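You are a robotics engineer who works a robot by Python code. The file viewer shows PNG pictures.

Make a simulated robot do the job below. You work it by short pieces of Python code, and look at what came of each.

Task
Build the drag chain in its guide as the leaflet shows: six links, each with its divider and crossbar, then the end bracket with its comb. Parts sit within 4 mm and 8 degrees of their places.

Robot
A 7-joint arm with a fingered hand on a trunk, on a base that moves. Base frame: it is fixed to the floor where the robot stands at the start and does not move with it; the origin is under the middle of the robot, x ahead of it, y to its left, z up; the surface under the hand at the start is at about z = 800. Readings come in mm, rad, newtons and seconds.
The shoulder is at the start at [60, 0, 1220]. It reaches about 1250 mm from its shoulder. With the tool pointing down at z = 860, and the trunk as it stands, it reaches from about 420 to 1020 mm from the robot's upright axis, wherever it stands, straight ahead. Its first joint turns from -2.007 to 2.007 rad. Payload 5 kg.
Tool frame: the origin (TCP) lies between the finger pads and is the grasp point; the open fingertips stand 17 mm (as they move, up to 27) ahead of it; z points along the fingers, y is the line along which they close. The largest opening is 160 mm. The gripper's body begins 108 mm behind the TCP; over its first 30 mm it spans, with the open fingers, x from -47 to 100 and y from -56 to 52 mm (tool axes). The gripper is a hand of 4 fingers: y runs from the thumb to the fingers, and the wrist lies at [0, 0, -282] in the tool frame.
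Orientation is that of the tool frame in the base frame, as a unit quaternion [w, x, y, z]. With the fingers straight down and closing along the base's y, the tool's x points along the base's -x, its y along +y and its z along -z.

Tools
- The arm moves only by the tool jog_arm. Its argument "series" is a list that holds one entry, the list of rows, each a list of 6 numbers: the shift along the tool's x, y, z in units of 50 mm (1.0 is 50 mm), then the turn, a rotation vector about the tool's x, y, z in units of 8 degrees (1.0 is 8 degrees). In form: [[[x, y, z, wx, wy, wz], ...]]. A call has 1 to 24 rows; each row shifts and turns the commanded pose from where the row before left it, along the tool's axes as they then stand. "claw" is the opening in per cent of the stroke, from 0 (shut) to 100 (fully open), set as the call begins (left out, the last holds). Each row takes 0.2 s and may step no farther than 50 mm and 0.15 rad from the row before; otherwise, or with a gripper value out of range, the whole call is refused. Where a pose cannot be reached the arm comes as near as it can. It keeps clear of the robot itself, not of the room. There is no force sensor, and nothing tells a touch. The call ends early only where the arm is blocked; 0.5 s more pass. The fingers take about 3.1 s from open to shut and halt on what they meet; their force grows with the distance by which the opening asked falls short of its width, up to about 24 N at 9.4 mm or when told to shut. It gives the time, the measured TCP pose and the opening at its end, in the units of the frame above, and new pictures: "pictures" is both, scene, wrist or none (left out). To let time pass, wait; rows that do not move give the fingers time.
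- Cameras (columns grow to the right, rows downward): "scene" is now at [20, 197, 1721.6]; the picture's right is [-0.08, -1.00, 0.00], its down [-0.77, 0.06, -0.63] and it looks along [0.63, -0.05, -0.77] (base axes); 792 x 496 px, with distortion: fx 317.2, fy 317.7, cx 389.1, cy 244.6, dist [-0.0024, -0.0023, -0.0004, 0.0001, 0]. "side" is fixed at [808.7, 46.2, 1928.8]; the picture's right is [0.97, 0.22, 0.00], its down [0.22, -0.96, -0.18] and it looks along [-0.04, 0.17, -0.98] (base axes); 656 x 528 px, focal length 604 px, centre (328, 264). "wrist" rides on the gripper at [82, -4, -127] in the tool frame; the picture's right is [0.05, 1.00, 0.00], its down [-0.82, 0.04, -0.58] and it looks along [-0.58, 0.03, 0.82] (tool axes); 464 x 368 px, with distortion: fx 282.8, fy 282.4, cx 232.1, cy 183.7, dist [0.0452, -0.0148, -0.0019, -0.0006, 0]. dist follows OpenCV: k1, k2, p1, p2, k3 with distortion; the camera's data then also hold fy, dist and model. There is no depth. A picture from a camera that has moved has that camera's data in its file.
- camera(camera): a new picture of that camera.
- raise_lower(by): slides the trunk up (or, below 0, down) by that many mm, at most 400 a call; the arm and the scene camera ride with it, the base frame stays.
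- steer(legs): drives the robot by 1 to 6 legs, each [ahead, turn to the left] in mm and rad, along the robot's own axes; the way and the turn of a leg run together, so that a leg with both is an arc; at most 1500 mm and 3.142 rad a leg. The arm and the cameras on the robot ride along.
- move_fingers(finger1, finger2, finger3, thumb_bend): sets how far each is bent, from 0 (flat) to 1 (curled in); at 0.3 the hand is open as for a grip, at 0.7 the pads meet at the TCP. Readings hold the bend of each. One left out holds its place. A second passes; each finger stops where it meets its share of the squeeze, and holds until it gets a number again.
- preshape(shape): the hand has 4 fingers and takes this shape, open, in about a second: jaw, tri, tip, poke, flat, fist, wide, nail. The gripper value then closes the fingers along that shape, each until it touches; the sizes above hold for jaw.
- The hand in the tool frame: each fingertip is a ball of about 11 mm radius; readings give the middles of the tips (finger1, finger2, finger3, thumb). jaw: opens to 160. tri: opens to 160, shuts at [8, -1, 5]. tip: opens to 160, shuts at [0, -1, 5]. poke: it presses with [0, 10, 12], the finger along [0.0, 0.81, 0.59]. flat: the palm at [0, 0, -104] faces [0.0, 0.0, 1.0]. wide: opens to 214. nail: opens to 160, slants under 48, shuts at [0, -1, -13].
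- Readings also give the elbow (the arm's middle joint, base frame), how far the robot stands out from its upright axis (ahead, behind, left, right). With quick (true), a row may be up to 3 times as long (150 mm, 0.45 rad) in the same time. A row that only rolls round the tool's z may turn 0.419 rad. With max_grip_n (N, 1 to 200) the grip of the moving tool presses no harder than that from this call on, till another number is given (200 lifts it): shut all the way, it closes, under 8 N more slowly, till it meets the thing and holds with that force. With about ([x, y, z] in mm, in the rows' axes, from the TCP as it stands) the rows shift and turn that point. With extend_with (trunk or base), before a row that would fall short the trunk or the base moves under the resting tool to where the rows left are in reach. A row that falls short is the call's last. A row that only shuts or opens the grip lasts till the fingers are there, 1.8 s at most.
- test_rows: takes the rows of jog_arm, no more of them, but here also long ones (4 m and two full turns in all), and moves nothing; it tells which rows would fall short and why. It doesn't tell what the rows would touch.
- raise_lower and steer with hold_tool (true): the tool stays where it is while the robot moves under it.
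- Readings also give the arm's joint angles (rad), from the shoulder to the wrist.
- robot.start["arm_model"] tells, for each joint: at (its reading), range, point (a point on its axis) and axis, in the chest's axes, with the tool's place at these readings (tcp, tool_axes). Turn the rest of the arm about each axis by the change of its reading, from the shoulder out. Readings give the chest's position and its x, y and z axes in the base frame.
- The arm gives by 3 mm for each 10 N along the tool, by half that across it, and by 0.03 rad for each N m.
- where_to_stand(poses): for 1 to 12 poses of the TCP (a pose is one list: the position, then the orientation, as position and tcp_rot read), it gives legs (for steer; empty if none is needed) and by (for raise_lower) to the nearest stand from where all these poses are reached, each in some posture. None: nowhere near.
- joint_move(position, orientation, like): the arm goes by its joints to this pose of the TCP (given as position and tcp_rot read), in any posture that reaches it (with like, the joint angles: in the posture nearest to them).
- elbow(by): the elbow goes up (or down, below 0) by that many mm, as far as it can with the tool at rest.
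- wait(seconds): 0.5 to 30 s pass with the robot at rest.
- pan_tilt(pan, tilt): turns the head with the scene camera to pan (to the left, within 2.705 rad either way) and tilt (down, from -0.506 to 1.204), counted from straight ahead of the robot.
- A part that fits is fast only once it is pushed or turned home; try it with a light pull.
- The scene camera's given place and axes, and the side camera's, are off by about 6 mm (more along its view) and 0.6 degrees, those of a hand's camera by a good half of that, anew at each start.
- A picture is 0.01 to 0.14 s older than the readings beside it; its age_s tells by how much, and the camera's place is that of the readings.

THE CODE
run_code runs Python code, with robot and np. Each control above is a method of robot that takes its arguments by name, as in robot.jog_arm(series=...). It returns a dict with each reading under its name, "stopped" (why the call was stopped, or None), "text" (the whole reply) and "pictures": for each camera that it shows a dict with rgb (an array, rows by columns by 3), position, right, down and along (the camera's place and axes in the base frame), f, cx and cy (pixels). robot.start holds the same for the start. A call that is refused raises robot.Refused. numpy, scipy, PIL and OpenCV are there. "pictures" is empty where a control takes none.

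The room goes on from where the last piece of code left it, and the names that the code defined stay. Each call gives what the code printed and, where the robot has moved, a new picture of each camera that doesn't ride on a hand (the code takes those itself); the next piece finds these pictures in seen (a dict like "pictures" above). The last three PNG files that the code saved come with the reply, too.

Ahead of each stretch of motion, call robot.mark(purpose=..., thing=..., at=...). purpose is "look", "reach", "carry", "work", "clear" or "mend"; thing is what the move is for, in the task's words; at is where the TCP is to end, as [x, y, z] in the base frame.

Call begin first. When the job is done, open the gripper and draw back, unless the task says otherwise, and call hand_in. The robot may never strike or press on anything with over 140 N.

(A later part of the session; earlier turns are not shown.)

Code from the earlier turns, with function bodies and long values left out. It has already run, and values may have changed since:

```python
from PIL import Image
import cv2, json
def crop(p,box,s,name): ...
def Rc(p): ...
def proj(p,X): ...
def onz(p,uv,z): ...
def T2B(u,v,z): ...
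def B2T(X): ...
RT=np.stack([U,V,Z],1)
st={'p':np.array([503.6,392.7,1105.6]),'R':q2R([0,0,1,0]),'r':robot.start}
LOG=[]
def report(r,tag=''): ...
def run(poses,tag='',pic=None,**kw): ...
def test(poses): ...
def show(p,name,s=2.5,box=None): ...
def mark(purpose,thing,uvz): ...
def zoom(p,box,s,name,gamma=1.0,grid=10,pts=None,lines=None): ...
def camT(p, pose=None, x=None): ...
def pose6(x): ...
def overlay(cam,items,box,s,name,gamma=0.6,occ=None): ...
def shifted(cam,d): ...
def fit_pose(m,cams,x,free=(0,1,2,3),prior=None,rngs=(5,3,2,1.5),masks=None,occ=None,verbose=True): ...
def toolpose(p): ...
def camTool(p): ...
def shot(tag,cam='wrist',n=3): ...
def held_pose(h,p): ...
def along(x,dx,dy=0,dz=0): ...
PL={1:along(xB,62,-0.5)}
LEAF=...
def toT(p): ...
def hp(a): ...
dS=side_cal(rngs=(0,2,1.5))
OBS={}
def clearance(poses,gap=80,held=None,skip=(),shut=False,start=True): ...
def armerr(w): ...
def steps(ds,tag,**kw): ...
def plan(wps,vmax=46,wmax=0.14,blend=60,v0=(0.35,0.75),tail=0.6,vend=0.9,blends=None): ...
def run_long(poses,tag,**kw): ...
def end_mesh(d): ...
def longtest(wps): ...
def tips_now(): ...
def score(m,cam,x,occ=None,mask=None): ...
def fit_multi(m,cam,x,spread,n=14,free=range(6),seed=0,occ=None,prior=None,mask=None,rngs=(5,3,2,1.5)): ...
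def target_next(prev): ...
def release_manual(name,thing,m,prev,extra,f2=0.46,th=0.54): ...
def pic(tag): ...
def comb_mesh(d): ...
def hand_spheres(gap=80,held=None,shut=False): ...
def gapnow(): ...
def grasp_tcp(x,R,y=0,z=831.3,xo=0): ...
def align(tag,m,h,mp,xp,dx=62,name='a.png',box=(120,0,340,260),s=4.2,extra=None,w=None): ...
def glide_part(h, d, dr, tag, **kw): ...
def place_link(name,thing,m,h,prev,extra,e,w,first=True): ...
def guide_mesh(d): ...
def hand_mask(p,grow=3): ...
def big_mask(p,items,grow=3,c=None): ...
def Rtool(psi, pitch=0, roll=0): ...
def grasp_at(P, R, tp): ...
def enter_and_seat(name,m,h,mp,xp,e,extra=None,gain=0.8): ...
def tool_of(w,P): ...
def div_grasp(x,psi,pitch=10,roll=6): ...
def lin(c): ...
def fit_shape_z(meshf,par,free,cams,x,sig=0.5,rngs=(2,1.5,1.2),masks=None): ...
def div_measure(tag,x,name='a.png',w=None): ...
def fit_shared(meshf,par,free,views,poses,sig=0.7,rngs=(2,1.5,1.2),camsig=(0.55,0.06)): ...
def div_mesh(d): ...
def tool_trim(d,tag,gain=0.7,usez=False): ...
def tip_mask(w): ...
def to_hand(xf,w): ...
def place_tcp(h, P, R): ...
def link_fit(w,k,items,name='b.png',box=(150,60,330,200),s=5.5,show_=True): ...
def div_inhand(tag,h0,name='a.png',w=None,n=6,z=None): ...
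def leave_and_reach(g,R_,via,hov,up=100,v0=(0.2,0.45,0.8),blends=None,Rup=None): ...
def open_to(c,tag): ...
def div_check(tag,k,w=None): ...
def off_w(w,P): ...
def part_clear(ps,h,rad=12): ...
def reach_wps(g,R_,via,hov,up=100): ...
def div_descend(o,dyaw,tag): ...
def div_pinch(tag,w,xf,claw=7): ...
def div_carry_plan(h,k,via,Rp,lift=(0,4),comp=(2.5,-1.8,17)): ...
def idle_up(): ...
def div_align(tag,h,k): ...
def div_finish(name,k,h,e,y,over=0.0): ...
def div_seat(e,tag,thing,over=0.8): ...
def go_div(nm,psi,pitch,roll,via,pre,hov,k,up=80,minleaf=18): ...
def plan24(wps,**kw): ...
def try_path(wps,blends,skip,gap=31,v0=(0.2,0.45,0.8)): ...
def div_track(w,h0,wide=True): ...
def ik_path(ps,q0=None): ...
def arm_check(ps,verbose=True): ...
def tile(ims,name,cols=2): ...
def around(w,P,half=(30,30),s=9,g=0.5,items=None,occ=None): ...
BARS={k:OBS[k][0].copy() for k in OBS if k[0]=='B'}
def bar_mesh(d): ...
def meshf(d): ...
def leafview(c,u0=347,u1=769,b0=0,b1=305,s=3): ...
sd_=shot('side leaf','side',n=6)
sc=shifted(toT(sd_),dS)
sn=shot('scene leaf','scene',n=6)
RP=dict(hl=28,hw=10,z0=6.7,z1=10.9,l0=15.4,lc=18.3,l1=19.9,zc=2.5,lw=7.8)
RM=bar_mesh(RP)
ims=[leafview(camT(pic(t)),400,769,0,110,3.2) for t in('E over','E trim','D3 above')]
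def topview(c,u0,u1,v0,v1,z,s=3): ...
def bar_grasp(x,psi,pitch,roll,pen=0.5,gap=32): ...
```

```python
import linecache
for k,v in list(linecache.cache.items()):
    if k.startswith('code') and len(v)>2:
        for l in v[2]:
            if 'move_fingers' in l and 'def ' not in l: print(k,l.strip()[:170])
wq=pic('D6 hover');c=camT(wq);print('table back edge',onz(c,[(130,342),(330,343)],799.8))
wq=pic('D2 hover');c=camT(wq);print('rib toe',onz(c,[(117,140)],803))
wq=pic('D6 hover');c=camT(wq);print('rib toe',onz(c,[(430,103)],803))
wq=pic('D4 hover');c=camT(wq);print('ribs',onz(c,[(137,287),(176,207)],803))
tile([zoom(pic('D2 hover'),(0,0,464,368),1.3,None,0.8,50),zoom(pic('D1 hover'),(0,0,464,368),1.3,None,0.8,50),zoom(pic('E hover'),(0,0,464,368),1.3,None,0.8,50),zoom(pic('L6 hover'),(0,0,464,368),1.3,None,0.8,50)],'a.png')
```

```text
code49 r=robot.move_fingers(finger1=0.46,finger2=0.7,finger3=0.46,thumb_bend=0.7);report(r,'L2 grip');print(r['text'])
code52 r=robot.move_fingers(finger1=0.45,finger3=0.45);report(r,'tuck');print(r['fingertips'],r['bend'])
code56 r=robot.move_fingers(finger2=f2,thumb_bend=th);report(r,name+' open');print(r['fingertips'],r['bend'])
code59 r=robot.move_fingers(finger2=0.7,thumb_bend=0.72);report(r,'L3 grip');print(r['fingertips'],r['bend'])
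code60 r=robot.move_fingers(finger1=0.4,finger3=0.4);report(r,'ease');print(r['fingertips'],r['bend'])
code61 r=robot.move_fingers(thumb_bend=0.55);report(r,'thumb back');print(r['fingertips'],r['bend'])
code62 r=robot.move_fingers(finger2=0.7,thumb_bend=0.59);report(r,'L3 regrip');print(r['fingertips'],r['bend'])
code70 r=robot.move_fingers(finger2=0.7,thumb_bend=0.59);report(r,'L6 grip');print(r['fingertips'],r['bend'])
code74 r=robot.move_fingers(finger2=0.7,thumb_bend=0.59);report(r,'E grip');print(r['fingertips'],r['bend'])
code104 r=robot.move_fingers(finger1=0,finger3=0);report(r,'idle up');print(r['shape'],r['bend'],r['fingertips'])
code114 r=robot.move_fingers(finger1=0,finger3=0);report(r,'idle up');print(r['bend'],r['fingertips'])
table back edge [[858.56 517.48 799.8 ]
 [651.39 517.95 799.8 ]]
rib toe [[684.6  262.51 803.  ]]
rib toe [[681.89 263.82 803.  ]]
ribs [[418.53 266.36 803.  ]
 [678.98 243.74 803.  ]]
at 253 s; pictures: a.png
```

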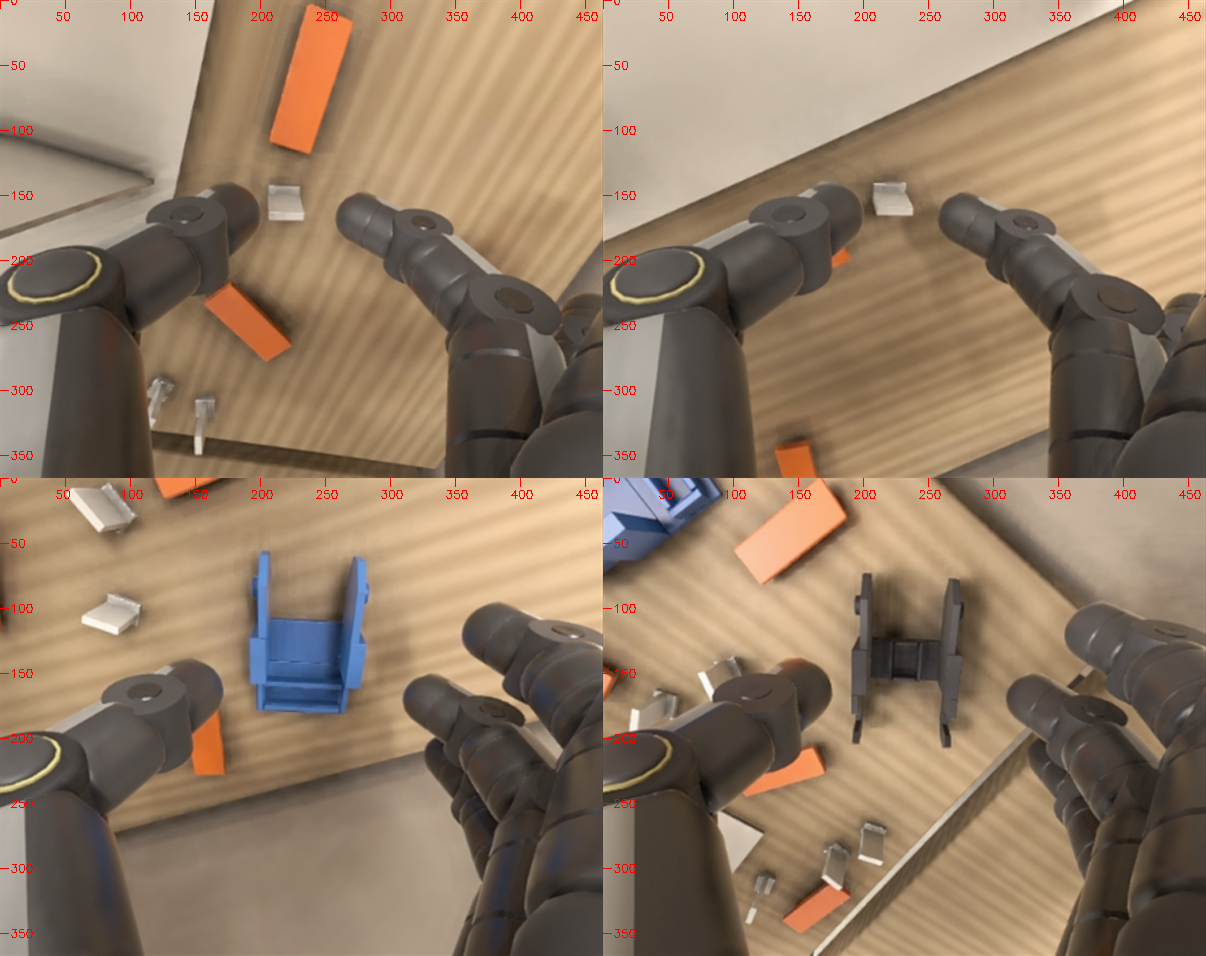

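```python
WALL=520
def go_check(wps,blends,skip,gap=32,v0=(0.15,0.4,0.75),vmaxs=(46,49.7,54,58,62,66),wmax=0.148,tail=0.62):
    for vm in vmaxs:
        ps=plan(wps,vmax=vm,wmax=wmax,blends=blends,v0=v0,tail=tail)
        if len(ps)<=24: break
    cl=clearance(ps,gap=gap,skip=skip);cl.pop('forearm');print(len(ps),'vmax',vm,cl);fa,mg,Q=arm_check(ps)
    tx=test(ps);print(tx.split('\n')[0]);return ps,dict(quick=True) if vm>50 or wmax>0.15 else {},cl,fa,'every row' in tx
g,R_=bar_grasp(BARS['B3'],70.6,22,0);print(g);c0=B2T(st['p'])
wps=[((c0[0],c0[1],900),st['R']),((330,120,1120),Rtool(85,0,3)),((665,410,1125),Rtool(72,20,0)),(tuple(g+[-4,-8,90]),R_),(tuple(g+[-1,-2,20]),R_)]
ps,kw,cl,fa,ok=go_check(wps,[25,130,110,40],('chain','B3'))
print('at grasp',clearance([(T2B(*g),R_)],gap=32,start=False,skip=('B3',)));arm_check(ps+[(T2B(*g),R_)]);
```

```text
[686.51 453.31 816.01]
24 vmax 58 {'leaflet': (38.8, 11, [0.0, -28.0, 4.0]), 'wall': (19.6, 24, [84.0, -4.0, -135.0]), 'table': (14.4, 0, [0.0, -28.0, 4.0])}
forearm (44.8, 23) end q [-0.45  1.16 -0.73  1.54  1.27  0.5   0.95] margin [0.51 1.01 1.34 0.61 1.59 0.79 1.34] min|j6| 0.50 max step [0.11 0.08 0.07 0.07 0.07 0.07 0.06] elbow [ 441.   59. 1389.]
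every row is in reach
at grasp {'leaflet': (59.3, 0, [0.0, 0.0, -282.0]), 'wall': (17.6, 0, [84.0, -4.0, -135.0]), 'table': (-0.7, 0, [0.0, -28.0, 4.0]), 'forearm': (34.8, 0, None), 'B4': (24.1, 0, [-30.0, 110.0, -31.0])}
forearm (33.3, 24) end q [-0.43  1.19 -0.71  1.52  1.29  0.48  0.93] margin [0.51 1.01 1.34 0.61 1.57 0.79 1.34] min|j6| 0.48 max step [0.11 0.08 0.07 0.07 0.07 0.07 0.06] elbow [ 445.   66. 1375.]
at 253 s; pictures: scene, side
```

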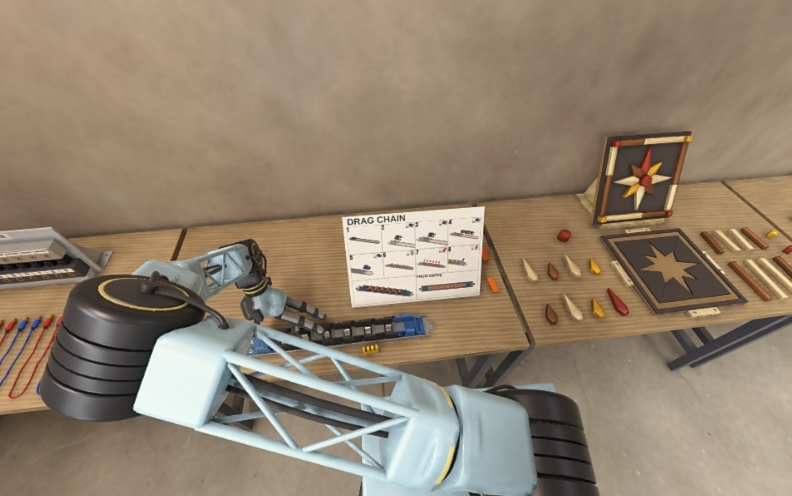

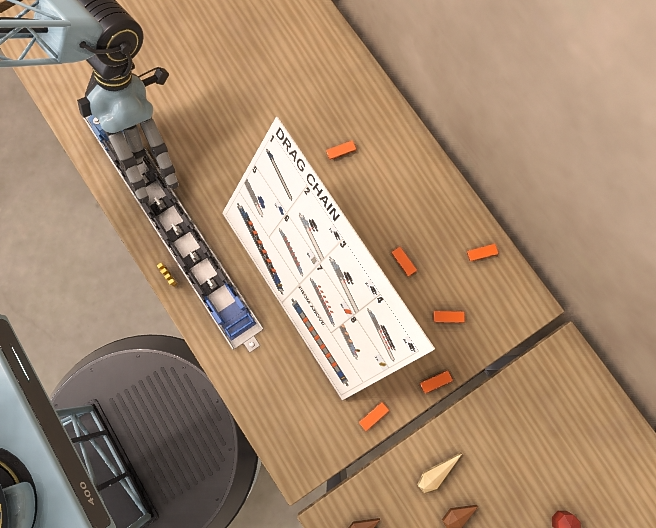

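```python
mark('reach','crossbar of link 1',g)
r=run(ps,'B3 hover',claw=21.5,**kw);print(r['joint angles'],r['fingertips'])
def bar_measure(tag,x,w=None,name='a.png'):
    w=w or shot(tag);c=camT(w);mk=hand_mask(w,1);x=np.array(x,float);x[2]=799.8
    xf=fit_multi(RM,c,x,[0.8,0.8,0,1,0,0],free=(0,1,3),n=5,mask=mk,rngs=(4,2.5,1.5,1.2))
    x2=fit_pose(RM,[c],xf,free=(0,1,2,3),masks=[mk],rngs=(1.5,1.2),verbose=False)
    t,R=toolpose(w);ft=np.array(w['r']['fingertips']);T=B2T(t+ft@R.T);cen=B2T(t+R@[0,0.4,5])
    o=np.r_[xf[:2]-cen[:2],799.8-min(T[1,2]-10,T[3,2]-13)];d=R.T@RT@np.r_[o[:2],0]
    Rt=RT.T@R;dy=(xf[3]-np.degrees(np.arctan2(Rt[1,1],Rt[0,1]))+45)%90-45
    print('with z',x2[:3],'offset',o,'tool',d,'dyaw %.1f'%dy,'arm',armerr(w));overlay(c,[(RM,xf,(0,255,0))],(140,70,320,250),5.3,name,0.8);return w,xf,o,dy,d
w,xf,o,dy,d=bar_measure('B3 hover',BARS['B3']);show(w,'b.png',2)
```

```text
[B3 hover] t=258.4 at [685.7  452.82 835.6 ] err [ 0.19  1.51 -0.41] ang [-0.21 -0.03  0.04] gap 33.6 stopped None
[-0.447, 1.168, -0.737, 1.538, 1.267, 0.501, 0.96] [[30.0, 123.7, -14.7], [-0.3, 28.3, 6.2], [-29.7, 124.2, -15.8], [0.7, -30.0, 3.6]]
best [688.77 452.81 799.8   70.99   0.     0.  ] score 7.13
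with z [688.78 452.93 800.48] offset [  1.84  -1.01 -19.29] tool [-0.31  2.07 -0.12] dyaw 0.4 arm [ 0.41  0.89 -0.77]
at 258 s; pictures: scene, side, a.png, b.png
```

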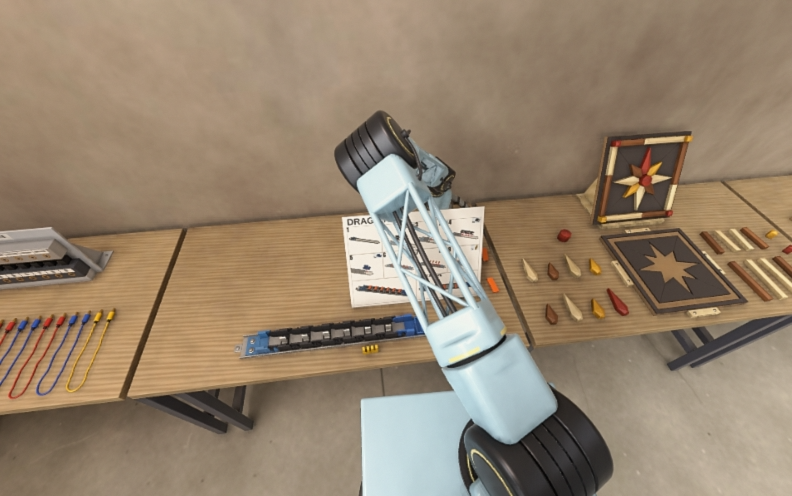

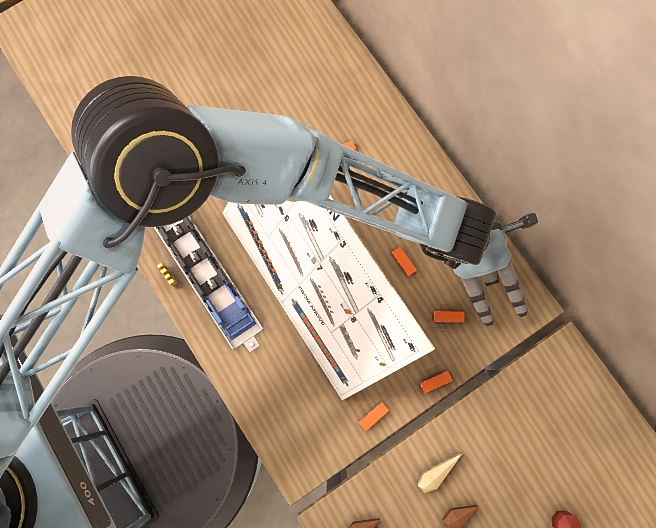

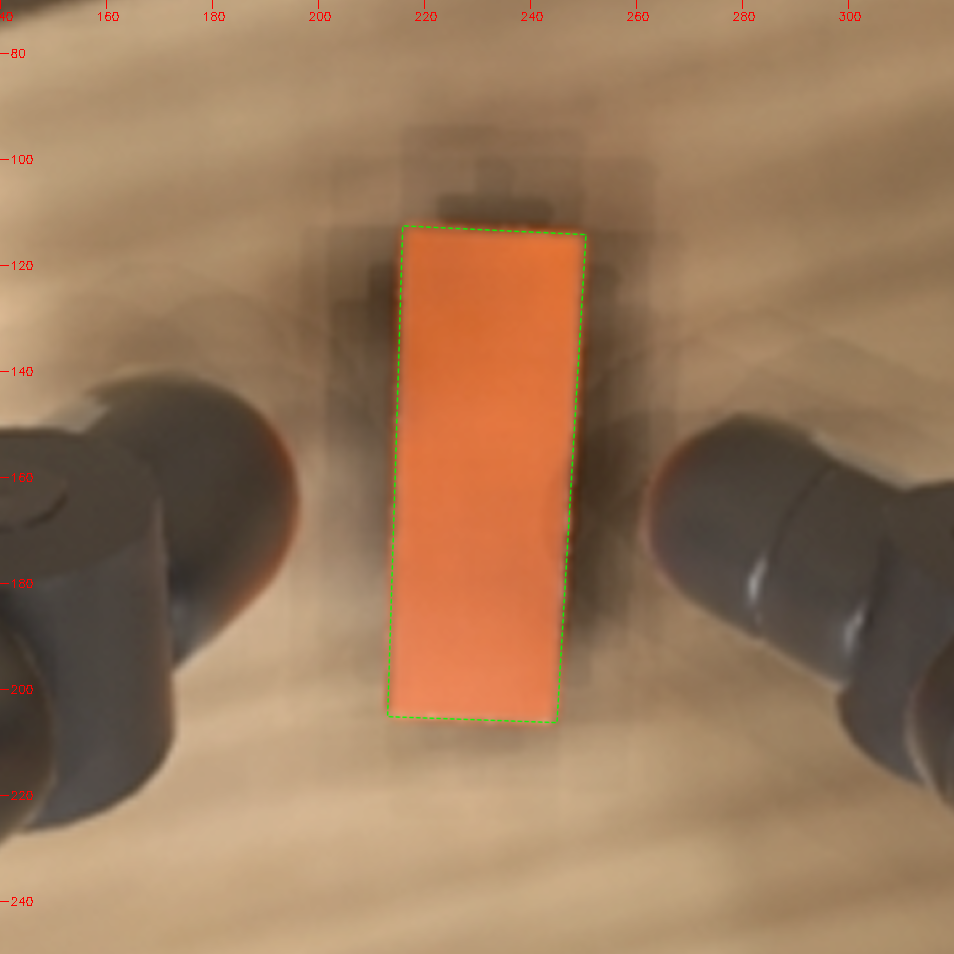

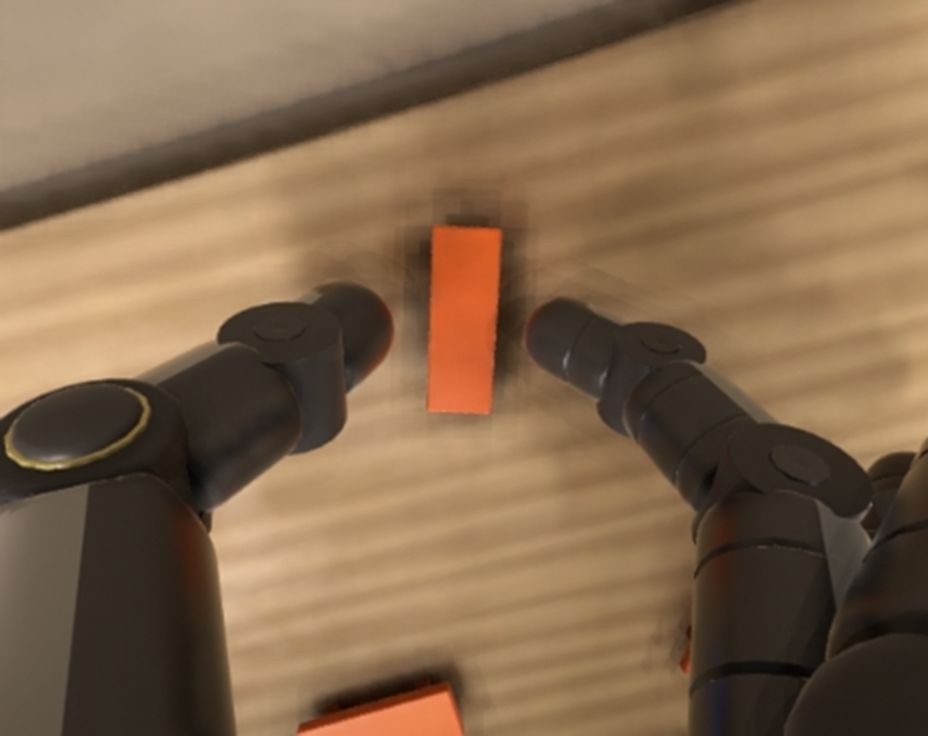

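```python
r=div_descend(o+[0,0,-0.3],dy,'B3 down')
w,xf,o,dy,d=bar_measure('B3 down',xf,name='b.png')
def bar_track(w,h0,name='a.png',n=6,zp=0.5):
    c=camTool(w);mk=tip_mask(w)
    h=fit_multi(RM,c,h0,[0.7,1.0,0.0,1.5,0,0],n=n,prior=[3,3,zp,5,2,2],mask=mk,rngs=(4,2.5,1.5,1.2))
    t,R=pose6(h);print('top centre in tool',t+R@[0,0,10.9],'world',held_pose(h,w));overlay(c,[(RM,h,(0,255,0))],(140,70,320,250),5.3,name,0.8);return h
if abs(o[2])<1.5 and abs(d[1])<2.5:
    r=robot.move_fingers(finger2=0.72,thumb_bend=0.66);report(r,'B3 grip');print(r['bend'],r['fingertips'])
    w=shot('B3 grip');h=bar_track(w,to_hand(xf,w))
```

```text
[B3 down] t=259.7 at [687.43 453.61 819.2 ] err [0.07 3.31 2.78] ang [0.17 0.31 0.06] gap 34.0 stopped None
best [688.77 452.91 799.8   70.92   0.     0.  ] score 7.58
with z [688.78 453.02 800.26] offset [ 1.05 -1.2  -3.45] tool [-0.73  1.39 -0.31] dyaw -0.1 arm [-0.6   2.16  2.93]
at 260 s; pictures: scene, side, b.png
```

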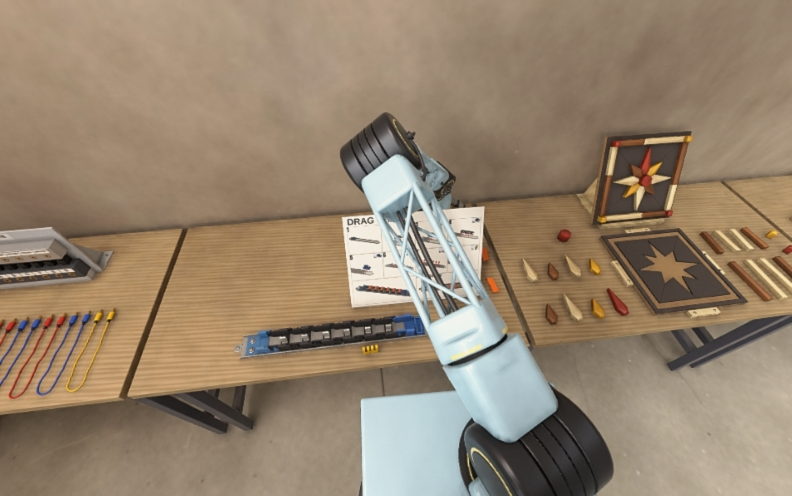

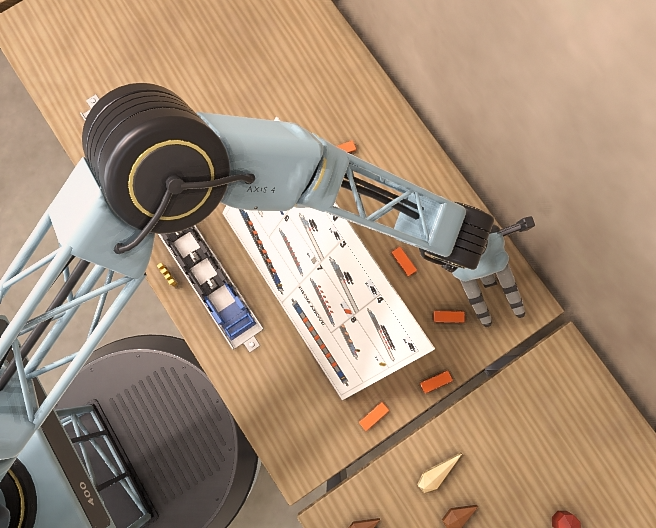

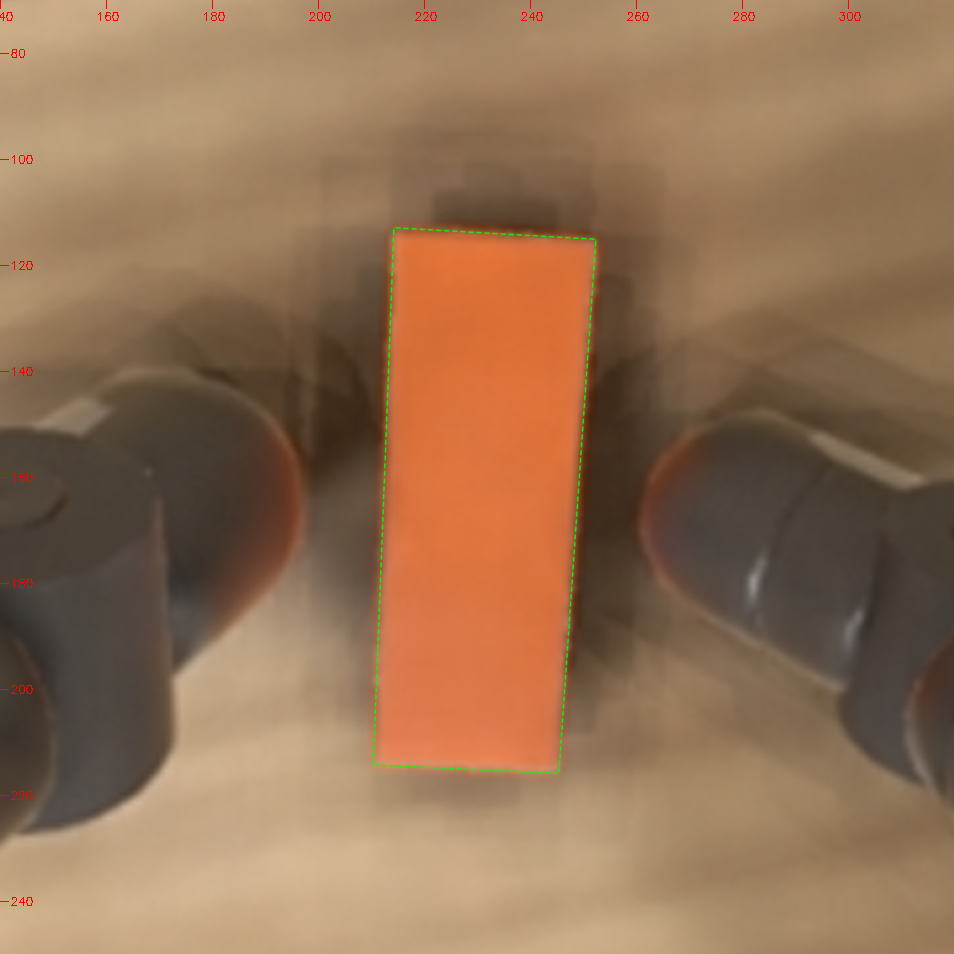

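```python
print(LOG[-2]['r']['fingertips'],LOG[-2]['r']['bend']);print(r['fingertips'],r['bend'],r['joint angles'])
Qc=ik_path([(st['p'],st['R'])])[0];print('joint error',np.array(r['joint angles'])-Qc)
a=shot('scene B3','scene',n=3);crop(a,(335,150,515,285),6,'a.png')
d0=np.abs(a['rgb'].astype(float)-pic('scene leaf')['rgb'].astype(float)).mean(2);print('leaflet diff',d0[215:300,345:370].mean(),d0[285:305,350:400].mean())
s2=shot('side B3','side',n=3);crop(s2,(400,160,580,340),5,'b.png')
```

```text
[[30.0, 123.7, -14.7], [-0.3, 28.3, 6.2], [-29.7, 124.2, -15.8], [0.7, -30.0, 3.6]] [0.02, 0.61, 0.02, 0.62]
[[30.0, 123.7, -14.7], [-0.3, 28.3, 6.2], [-29.7, 124.2, -15.8], [0.4, -29.5, 3.7]] [0.02, 0.61, 0.02, 0.61] [-0.422, 1.18, -0.702, 1.529, 1.292, 0.476, 0.922]
joint error [ 0.   -0.   -0.   -0.   -0.    0.01  0.01]
leaflet diff 6.135058823529412 4.330333333333334
at 260 s; pictures: a.png, b.png
```

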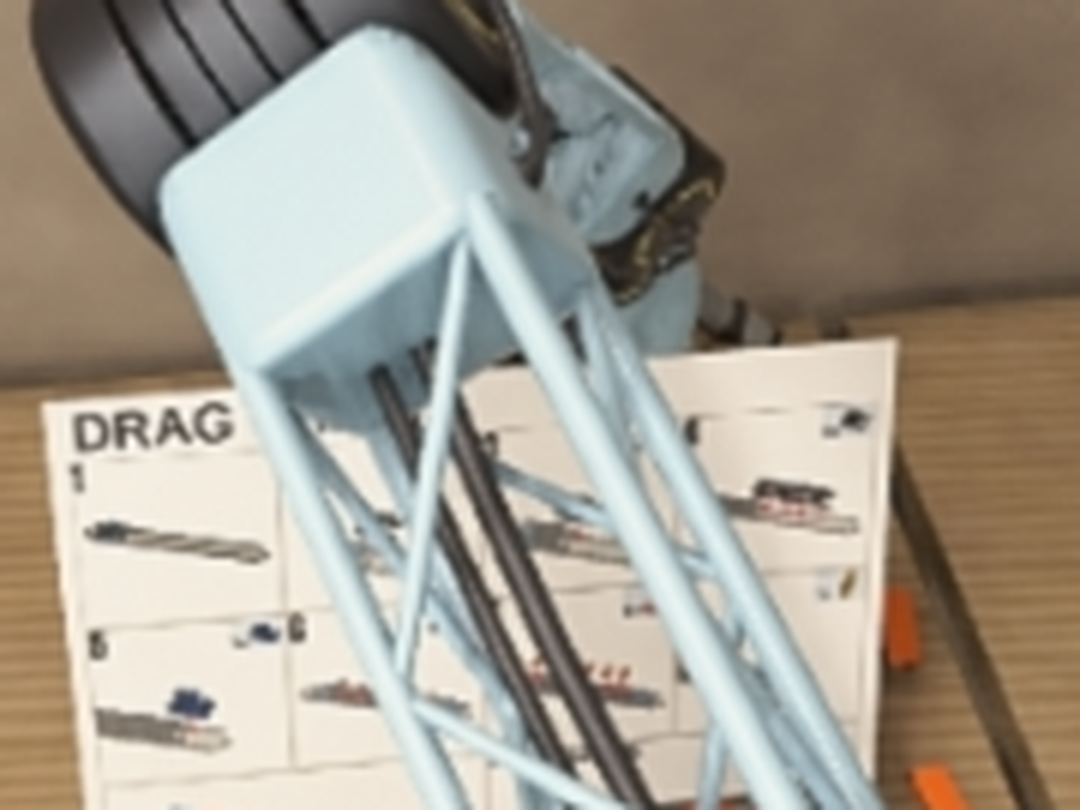

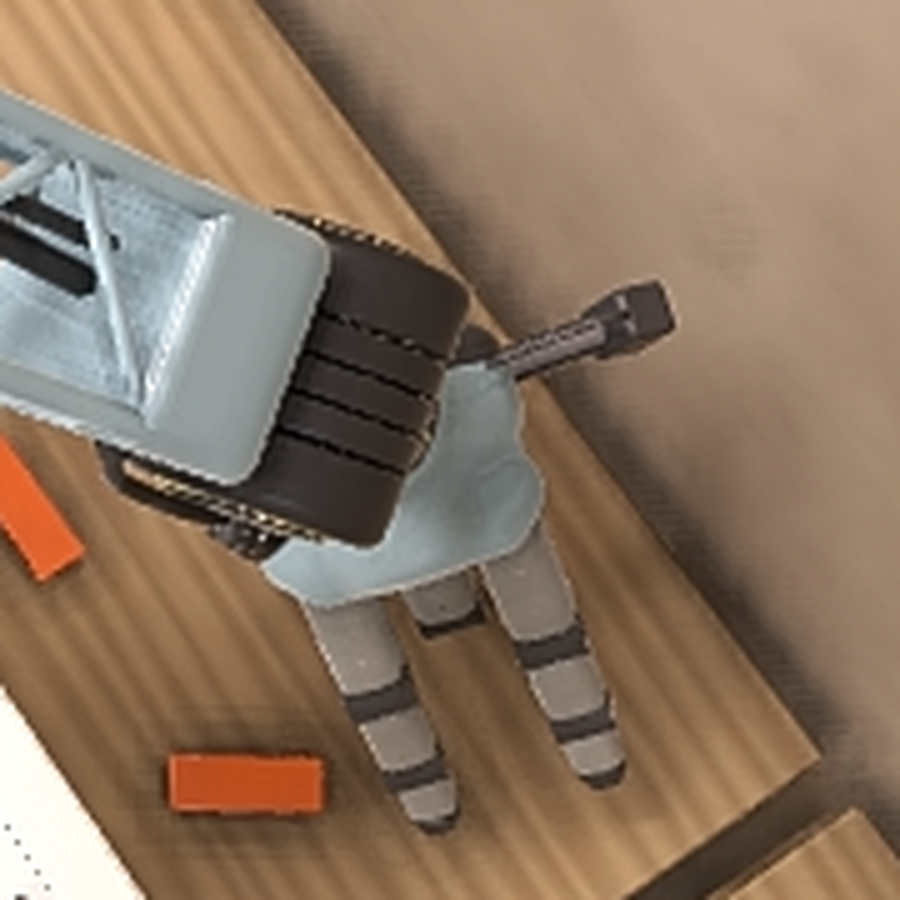

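```python
r=steps([(0.5,-0.4,-1.5),(0.8,-0.6,-2.4),(0.8,-0.6,-2.6)],'B3 down2');print(r['fingertips'])
w,xf,o,dy,d=bar_measure('B3 down2',xf,name='b.png')
if o[2]>-1.5 and abs(d[1])<2.5:
    r=robot.move_fingers(finger2=0.72,thumb_bend=0.66);report(r,'B3 grip');print(r['bend'],r['fingertips'])
    w=shot('B3 grip');h=bar_track(w,to_hand(xf,w))
```

```text
[B3 down2] t=260.8 at [688.16 452.25 819.2 ] err [0.01 2.54 5.38] ang [0.27 0.67 0.02] gap 33.9 stopped None
[[30.0, 123.7, -14.7], [-0.1, 27.4, 5.8], [-29.7, 124.2, -15.8], [0.2, -30.3, 3.5]]
best [687.99 452.16 799.8   70.82   0.     0.  ] score 7.53
with z [688.03 452.29 800.43] offset [-0.52 -0.69 -3.78] tool [-0.76 -0.27 -0.31] dyaw -0.2 arm [-0.57  1.49  5.56]
at 261 s; pictures: scene, side, b.png
```

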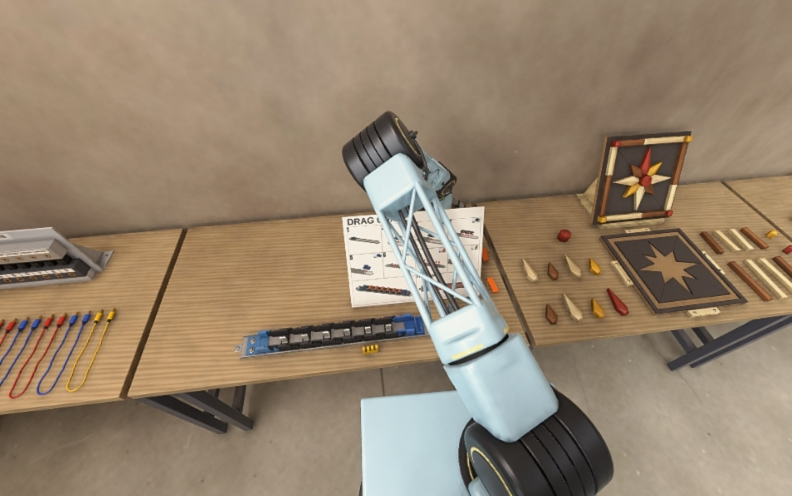

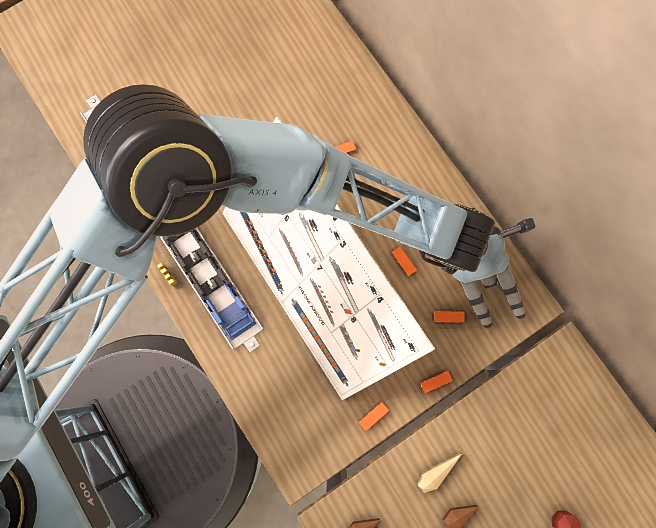

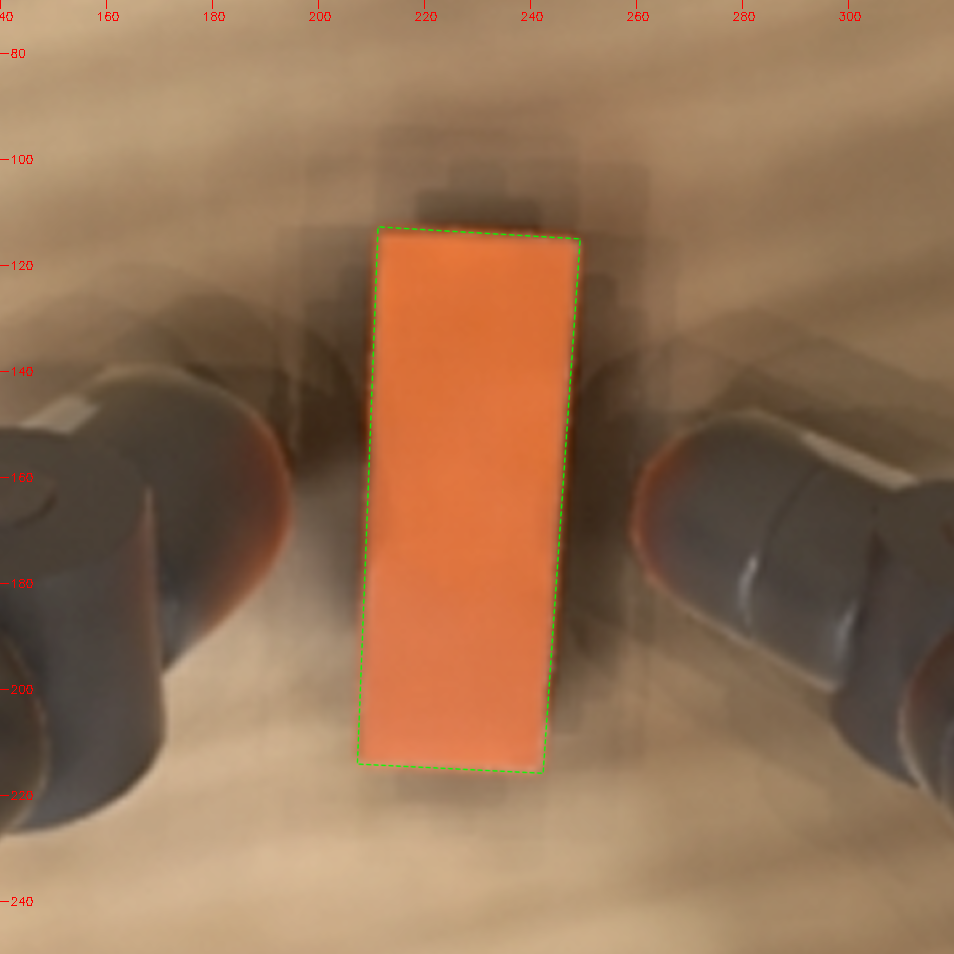

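```python
r=steps([(-0.2,0,2.5),(-0.3,0,4.2),(-0.3,0,4.4)],'B3 ease');print(r['fingertips'])
r=robot.move_fingers(finger2=0.72,thumb_bend=0.66);report(r,'B3 grip');print(r['bend'],r['fingertips'])
w=shot('B3 grip');h=bar_track(w,to_hand(xf,w))
```

```text
[B3 ease] t=262.0 at [687.12 452.78 819.9 ] err [-0.74  3.07  1.68] ang [-0.04  0.2  -0.08] gap 34.0 stopped None
[[30.0, 123.7, -14.7], [0.0, 27.4, 6.7], [-29.7, 124.2, -15.8], [-0.7, -29.9, 3.6]]
[B3 grip] t=263.0 at [687.08 451.5  821.6 ] err [-0.78  1.8   3.38] ang [ 0.02  0.3  -0.06] gap 142.1 stopped None
[0.02, 0.64, 0.02, 0.63] [[30.0, 123.7, -14.7], [-0.2, 22.2, 6.0], [-29.7, 124.2, -15.8], [-0.5, -29.3, 5.2]]
best [ -5.23   1.48  19.5    0.15 -21.03 178.82] score 7.33
top centre in tool [-1.32  1.27  9.33] world [688.31 452.56 800.89  70.91  -0.84  -0.84]
at 263 s; pictures: scene, side, a.png
```

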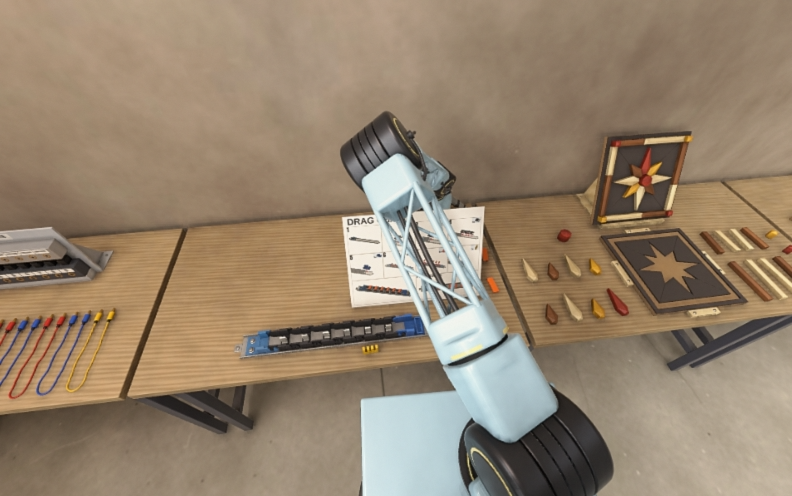

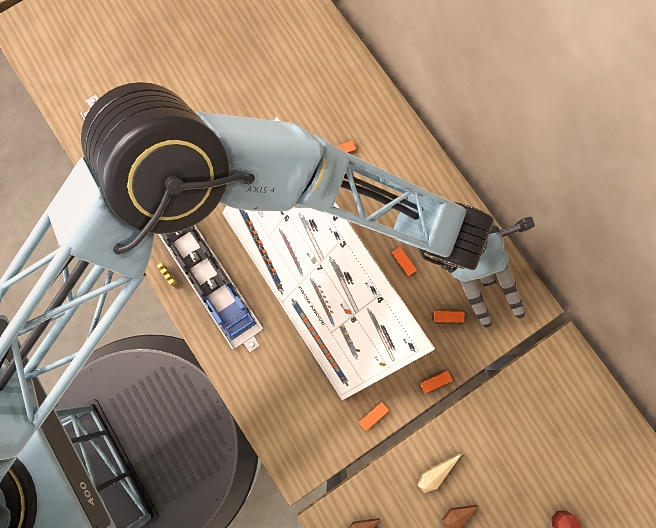

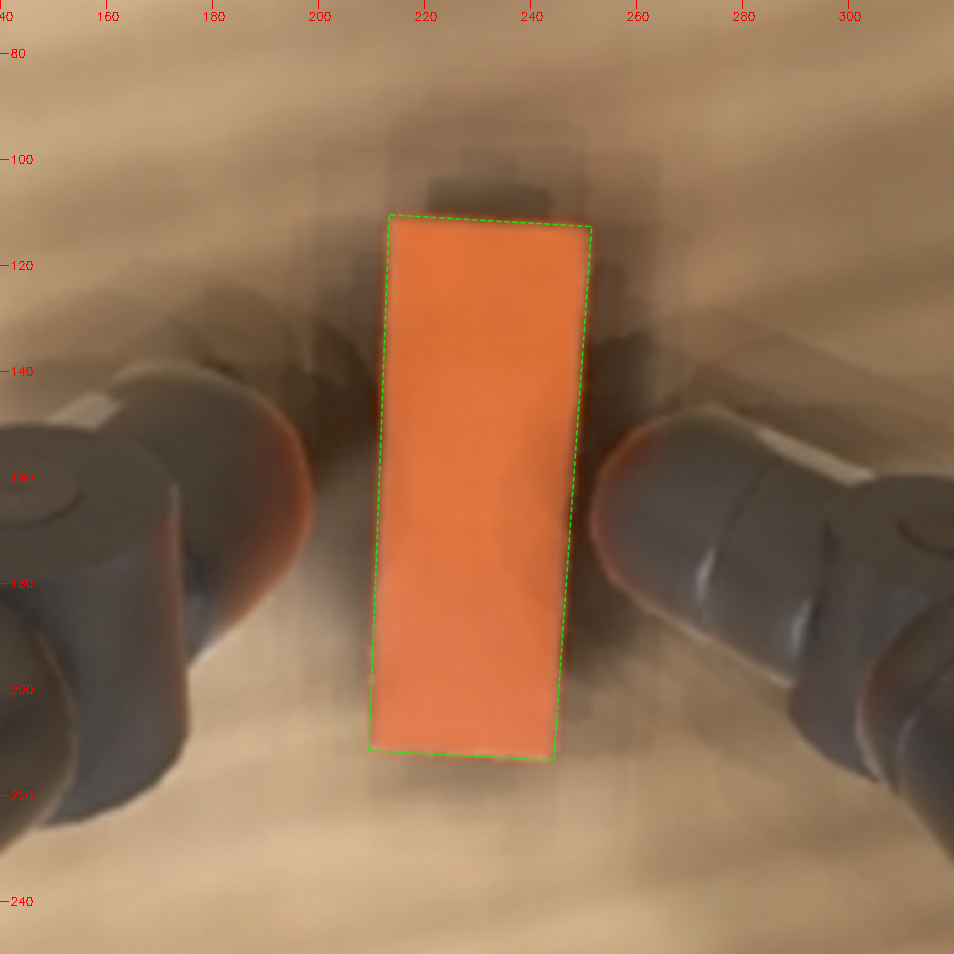

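```python
mark('mend','crossbar of link 1',B2T(st['p'])+[0,0,2])
r=steps([(0.3,0,1.4),(0.4,0,2.1),(0.4,0,2.2)],'B3 free',max_grip_n=10);print(r['fingertips'])
r=robot.move_fingers(finger2=0.72,thumb_bend=0.665);report(r,'B3 grip2');print(r['bend'],r['fingertips'])
w=shot('B3 grip2');h=bar_track(w,to_hand(xf,w))
```

```text
[B3 free] t=264.0 at [687.58 451.56 820.  ] err [-0.68  1.85 -0.42] ang [-0.23 -0.1  -0.04] gap 140.9 stopped None
[[30.0, 123.7, -14.7], [-0.2, 22.2, 6.0], [-29.7, 124.2, -15.8], [-0.1, -27.5, 4.8]]
[B3 grip2] t=264.9 at [687.5  451.49 820.  ] err [-0.75  1.79 -0.42] ang [-0.24 -0.12  0.07] gap 134.5 stopped None
[0.02, 0.67, 0.02, 0.66] [[30.0, 123.7, -14.7], [0.3, 16.5, 5.6], [-29.7, 124.2, -15.8], [0.0, -20.7, 4.5]]
best [  -5.27    0.21   19.38   -0.91  -20.61 -179.97] score 6.46
top centre in tool [-1.43  0.15  9.18] world [688.01 452.98 801.08  71.92  -1.16  -0.43]
at 265 s; pictures: scene, side, a.png
```

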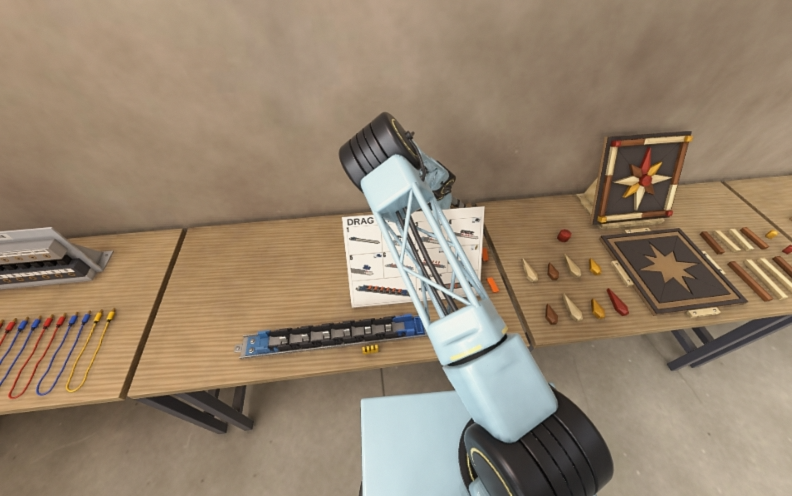

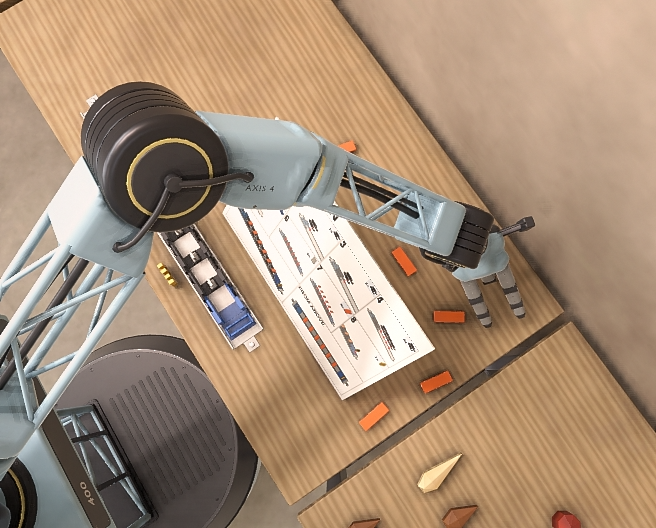

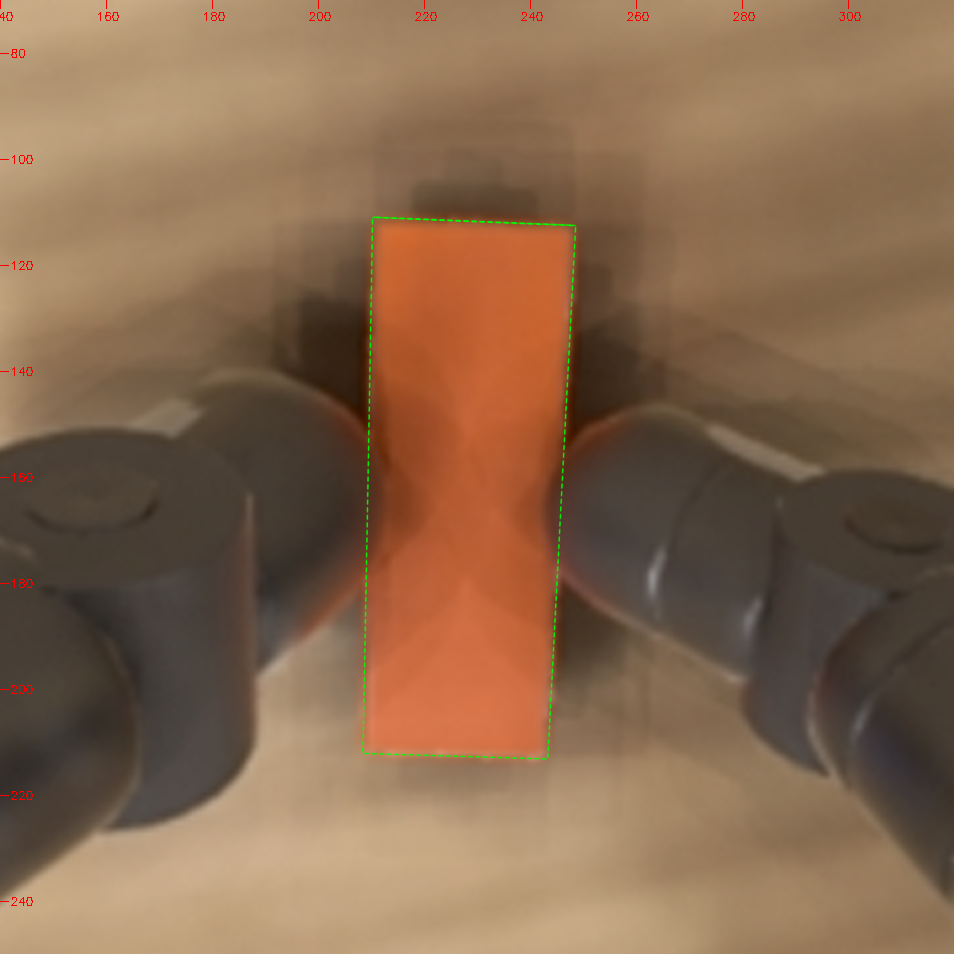

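```python
mark('carry','crossbar of link 1',along(PL[1],0,0,49)[:3])
r=steps([(0,0,2),(0,-0.5,7),(0,-1.5,14),(0,-2,20)],'B3 lift');print(r['bend'],r['fingertips'])
w=shot('B3 lift');h1=bar_track(w,h,zp=2)
```

```text
[B3 lift] t=266.4 at [687.61 448.16 839.5 ] err [-0.64  0.46 -0.92] ang [-0.24 -0.12  0.07] gap 134.6 stopped None
[0.02, 0.67, 0.02, 0.66] [[30.0, 123.7, -14.7], [0.3, 16.5, 5.6], [-29.7, 124.2, -15.8], [0.0, -20.7, 4.5]]
best [  -6.25   -0.61   21.34   -0.74  -20.54 -177.23] score 5.80
top centre in tool [-2.42 -0.14 11.14] world [688.32 449.42 818.59  71.72  -1.24   2.38]
at 266 s; pictures: scene, side, a.png
```

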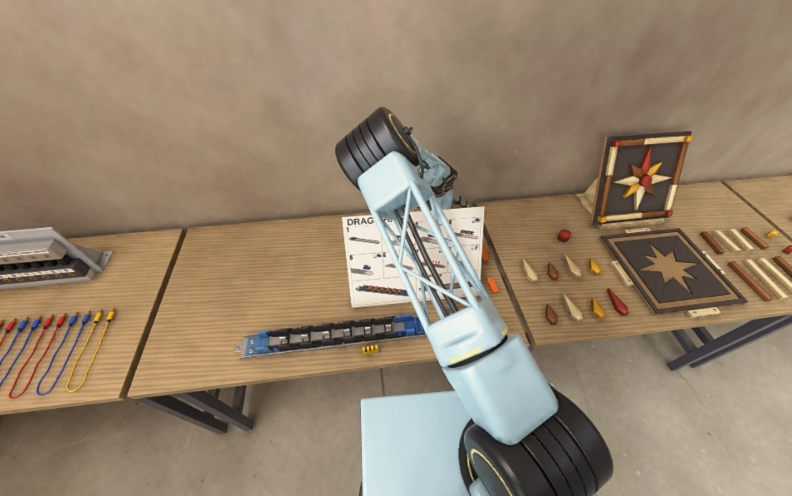

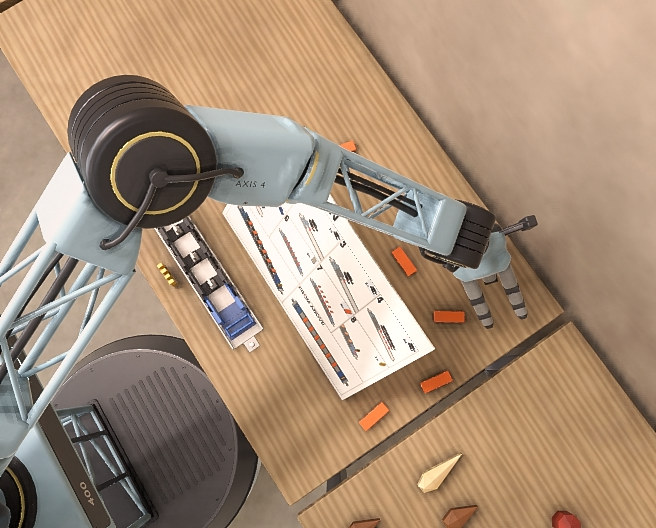

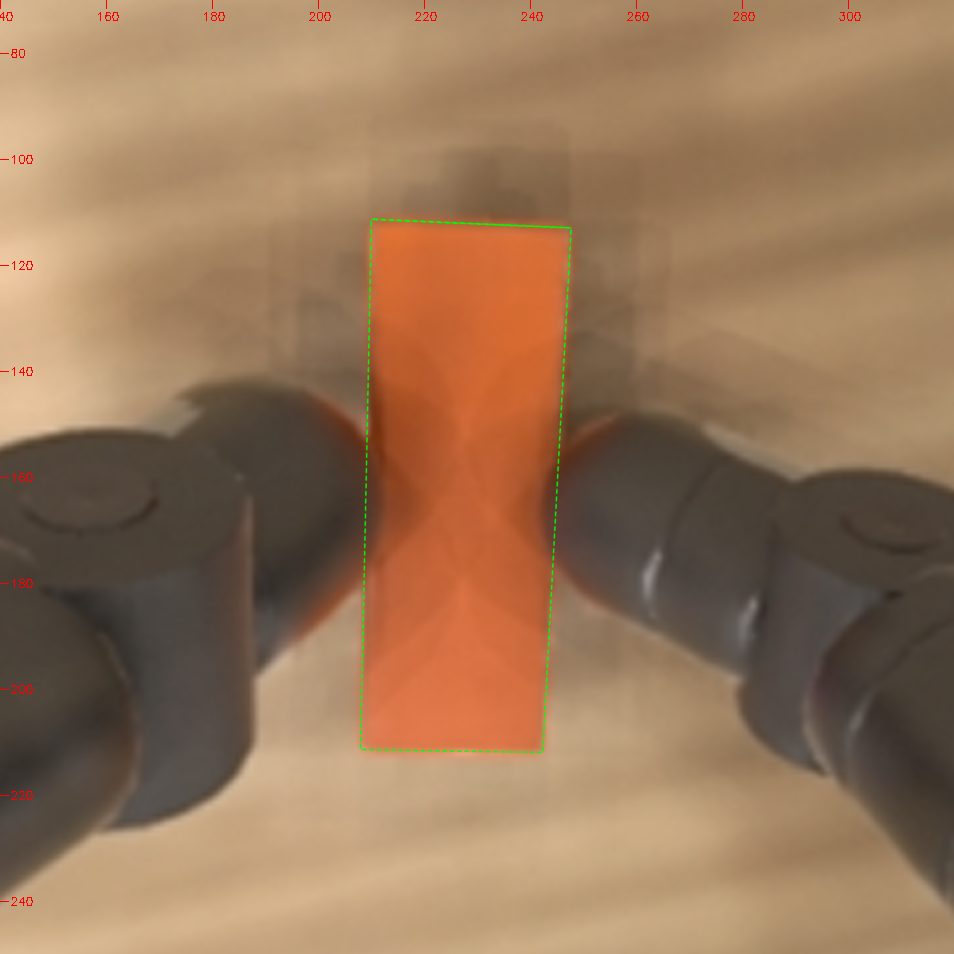

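```python
r=robot.wait(seconds=2);report(r,'hold');print(r['fingertips'])
w2=shot('B3 hold');h2=bar_track(w2,h1,zp=2)
tile([zoom(pic(t),(180,100,280,220),4.2,None,0.8) for t in('B3 grip2','B3 lift','B3 hold')],'b.png',3)
```

```text
[hold] t=268.4 at [687.41 448.52 840.  ] err [-0.84  0.82 -0.42] ang [-0.24 -0.12  0.07] gap 134.6 stopped None
[[30.0, 123.7, -14.7], [0.3, 16.5, 5.6], [-29.7, 124.2, -15.8], [0.0, -20.7, 4.5]]
best [  -6.36   -0.73   21.43   -0.7   -20.95 -176.6 ] score 5.75
top centre in tool [-2.46 -0.13 11.27] world [687.44 449.66 818.77  71.68  -0.83   3.04]
at 268 s; pictures: scene, side, a.png, b.png
```

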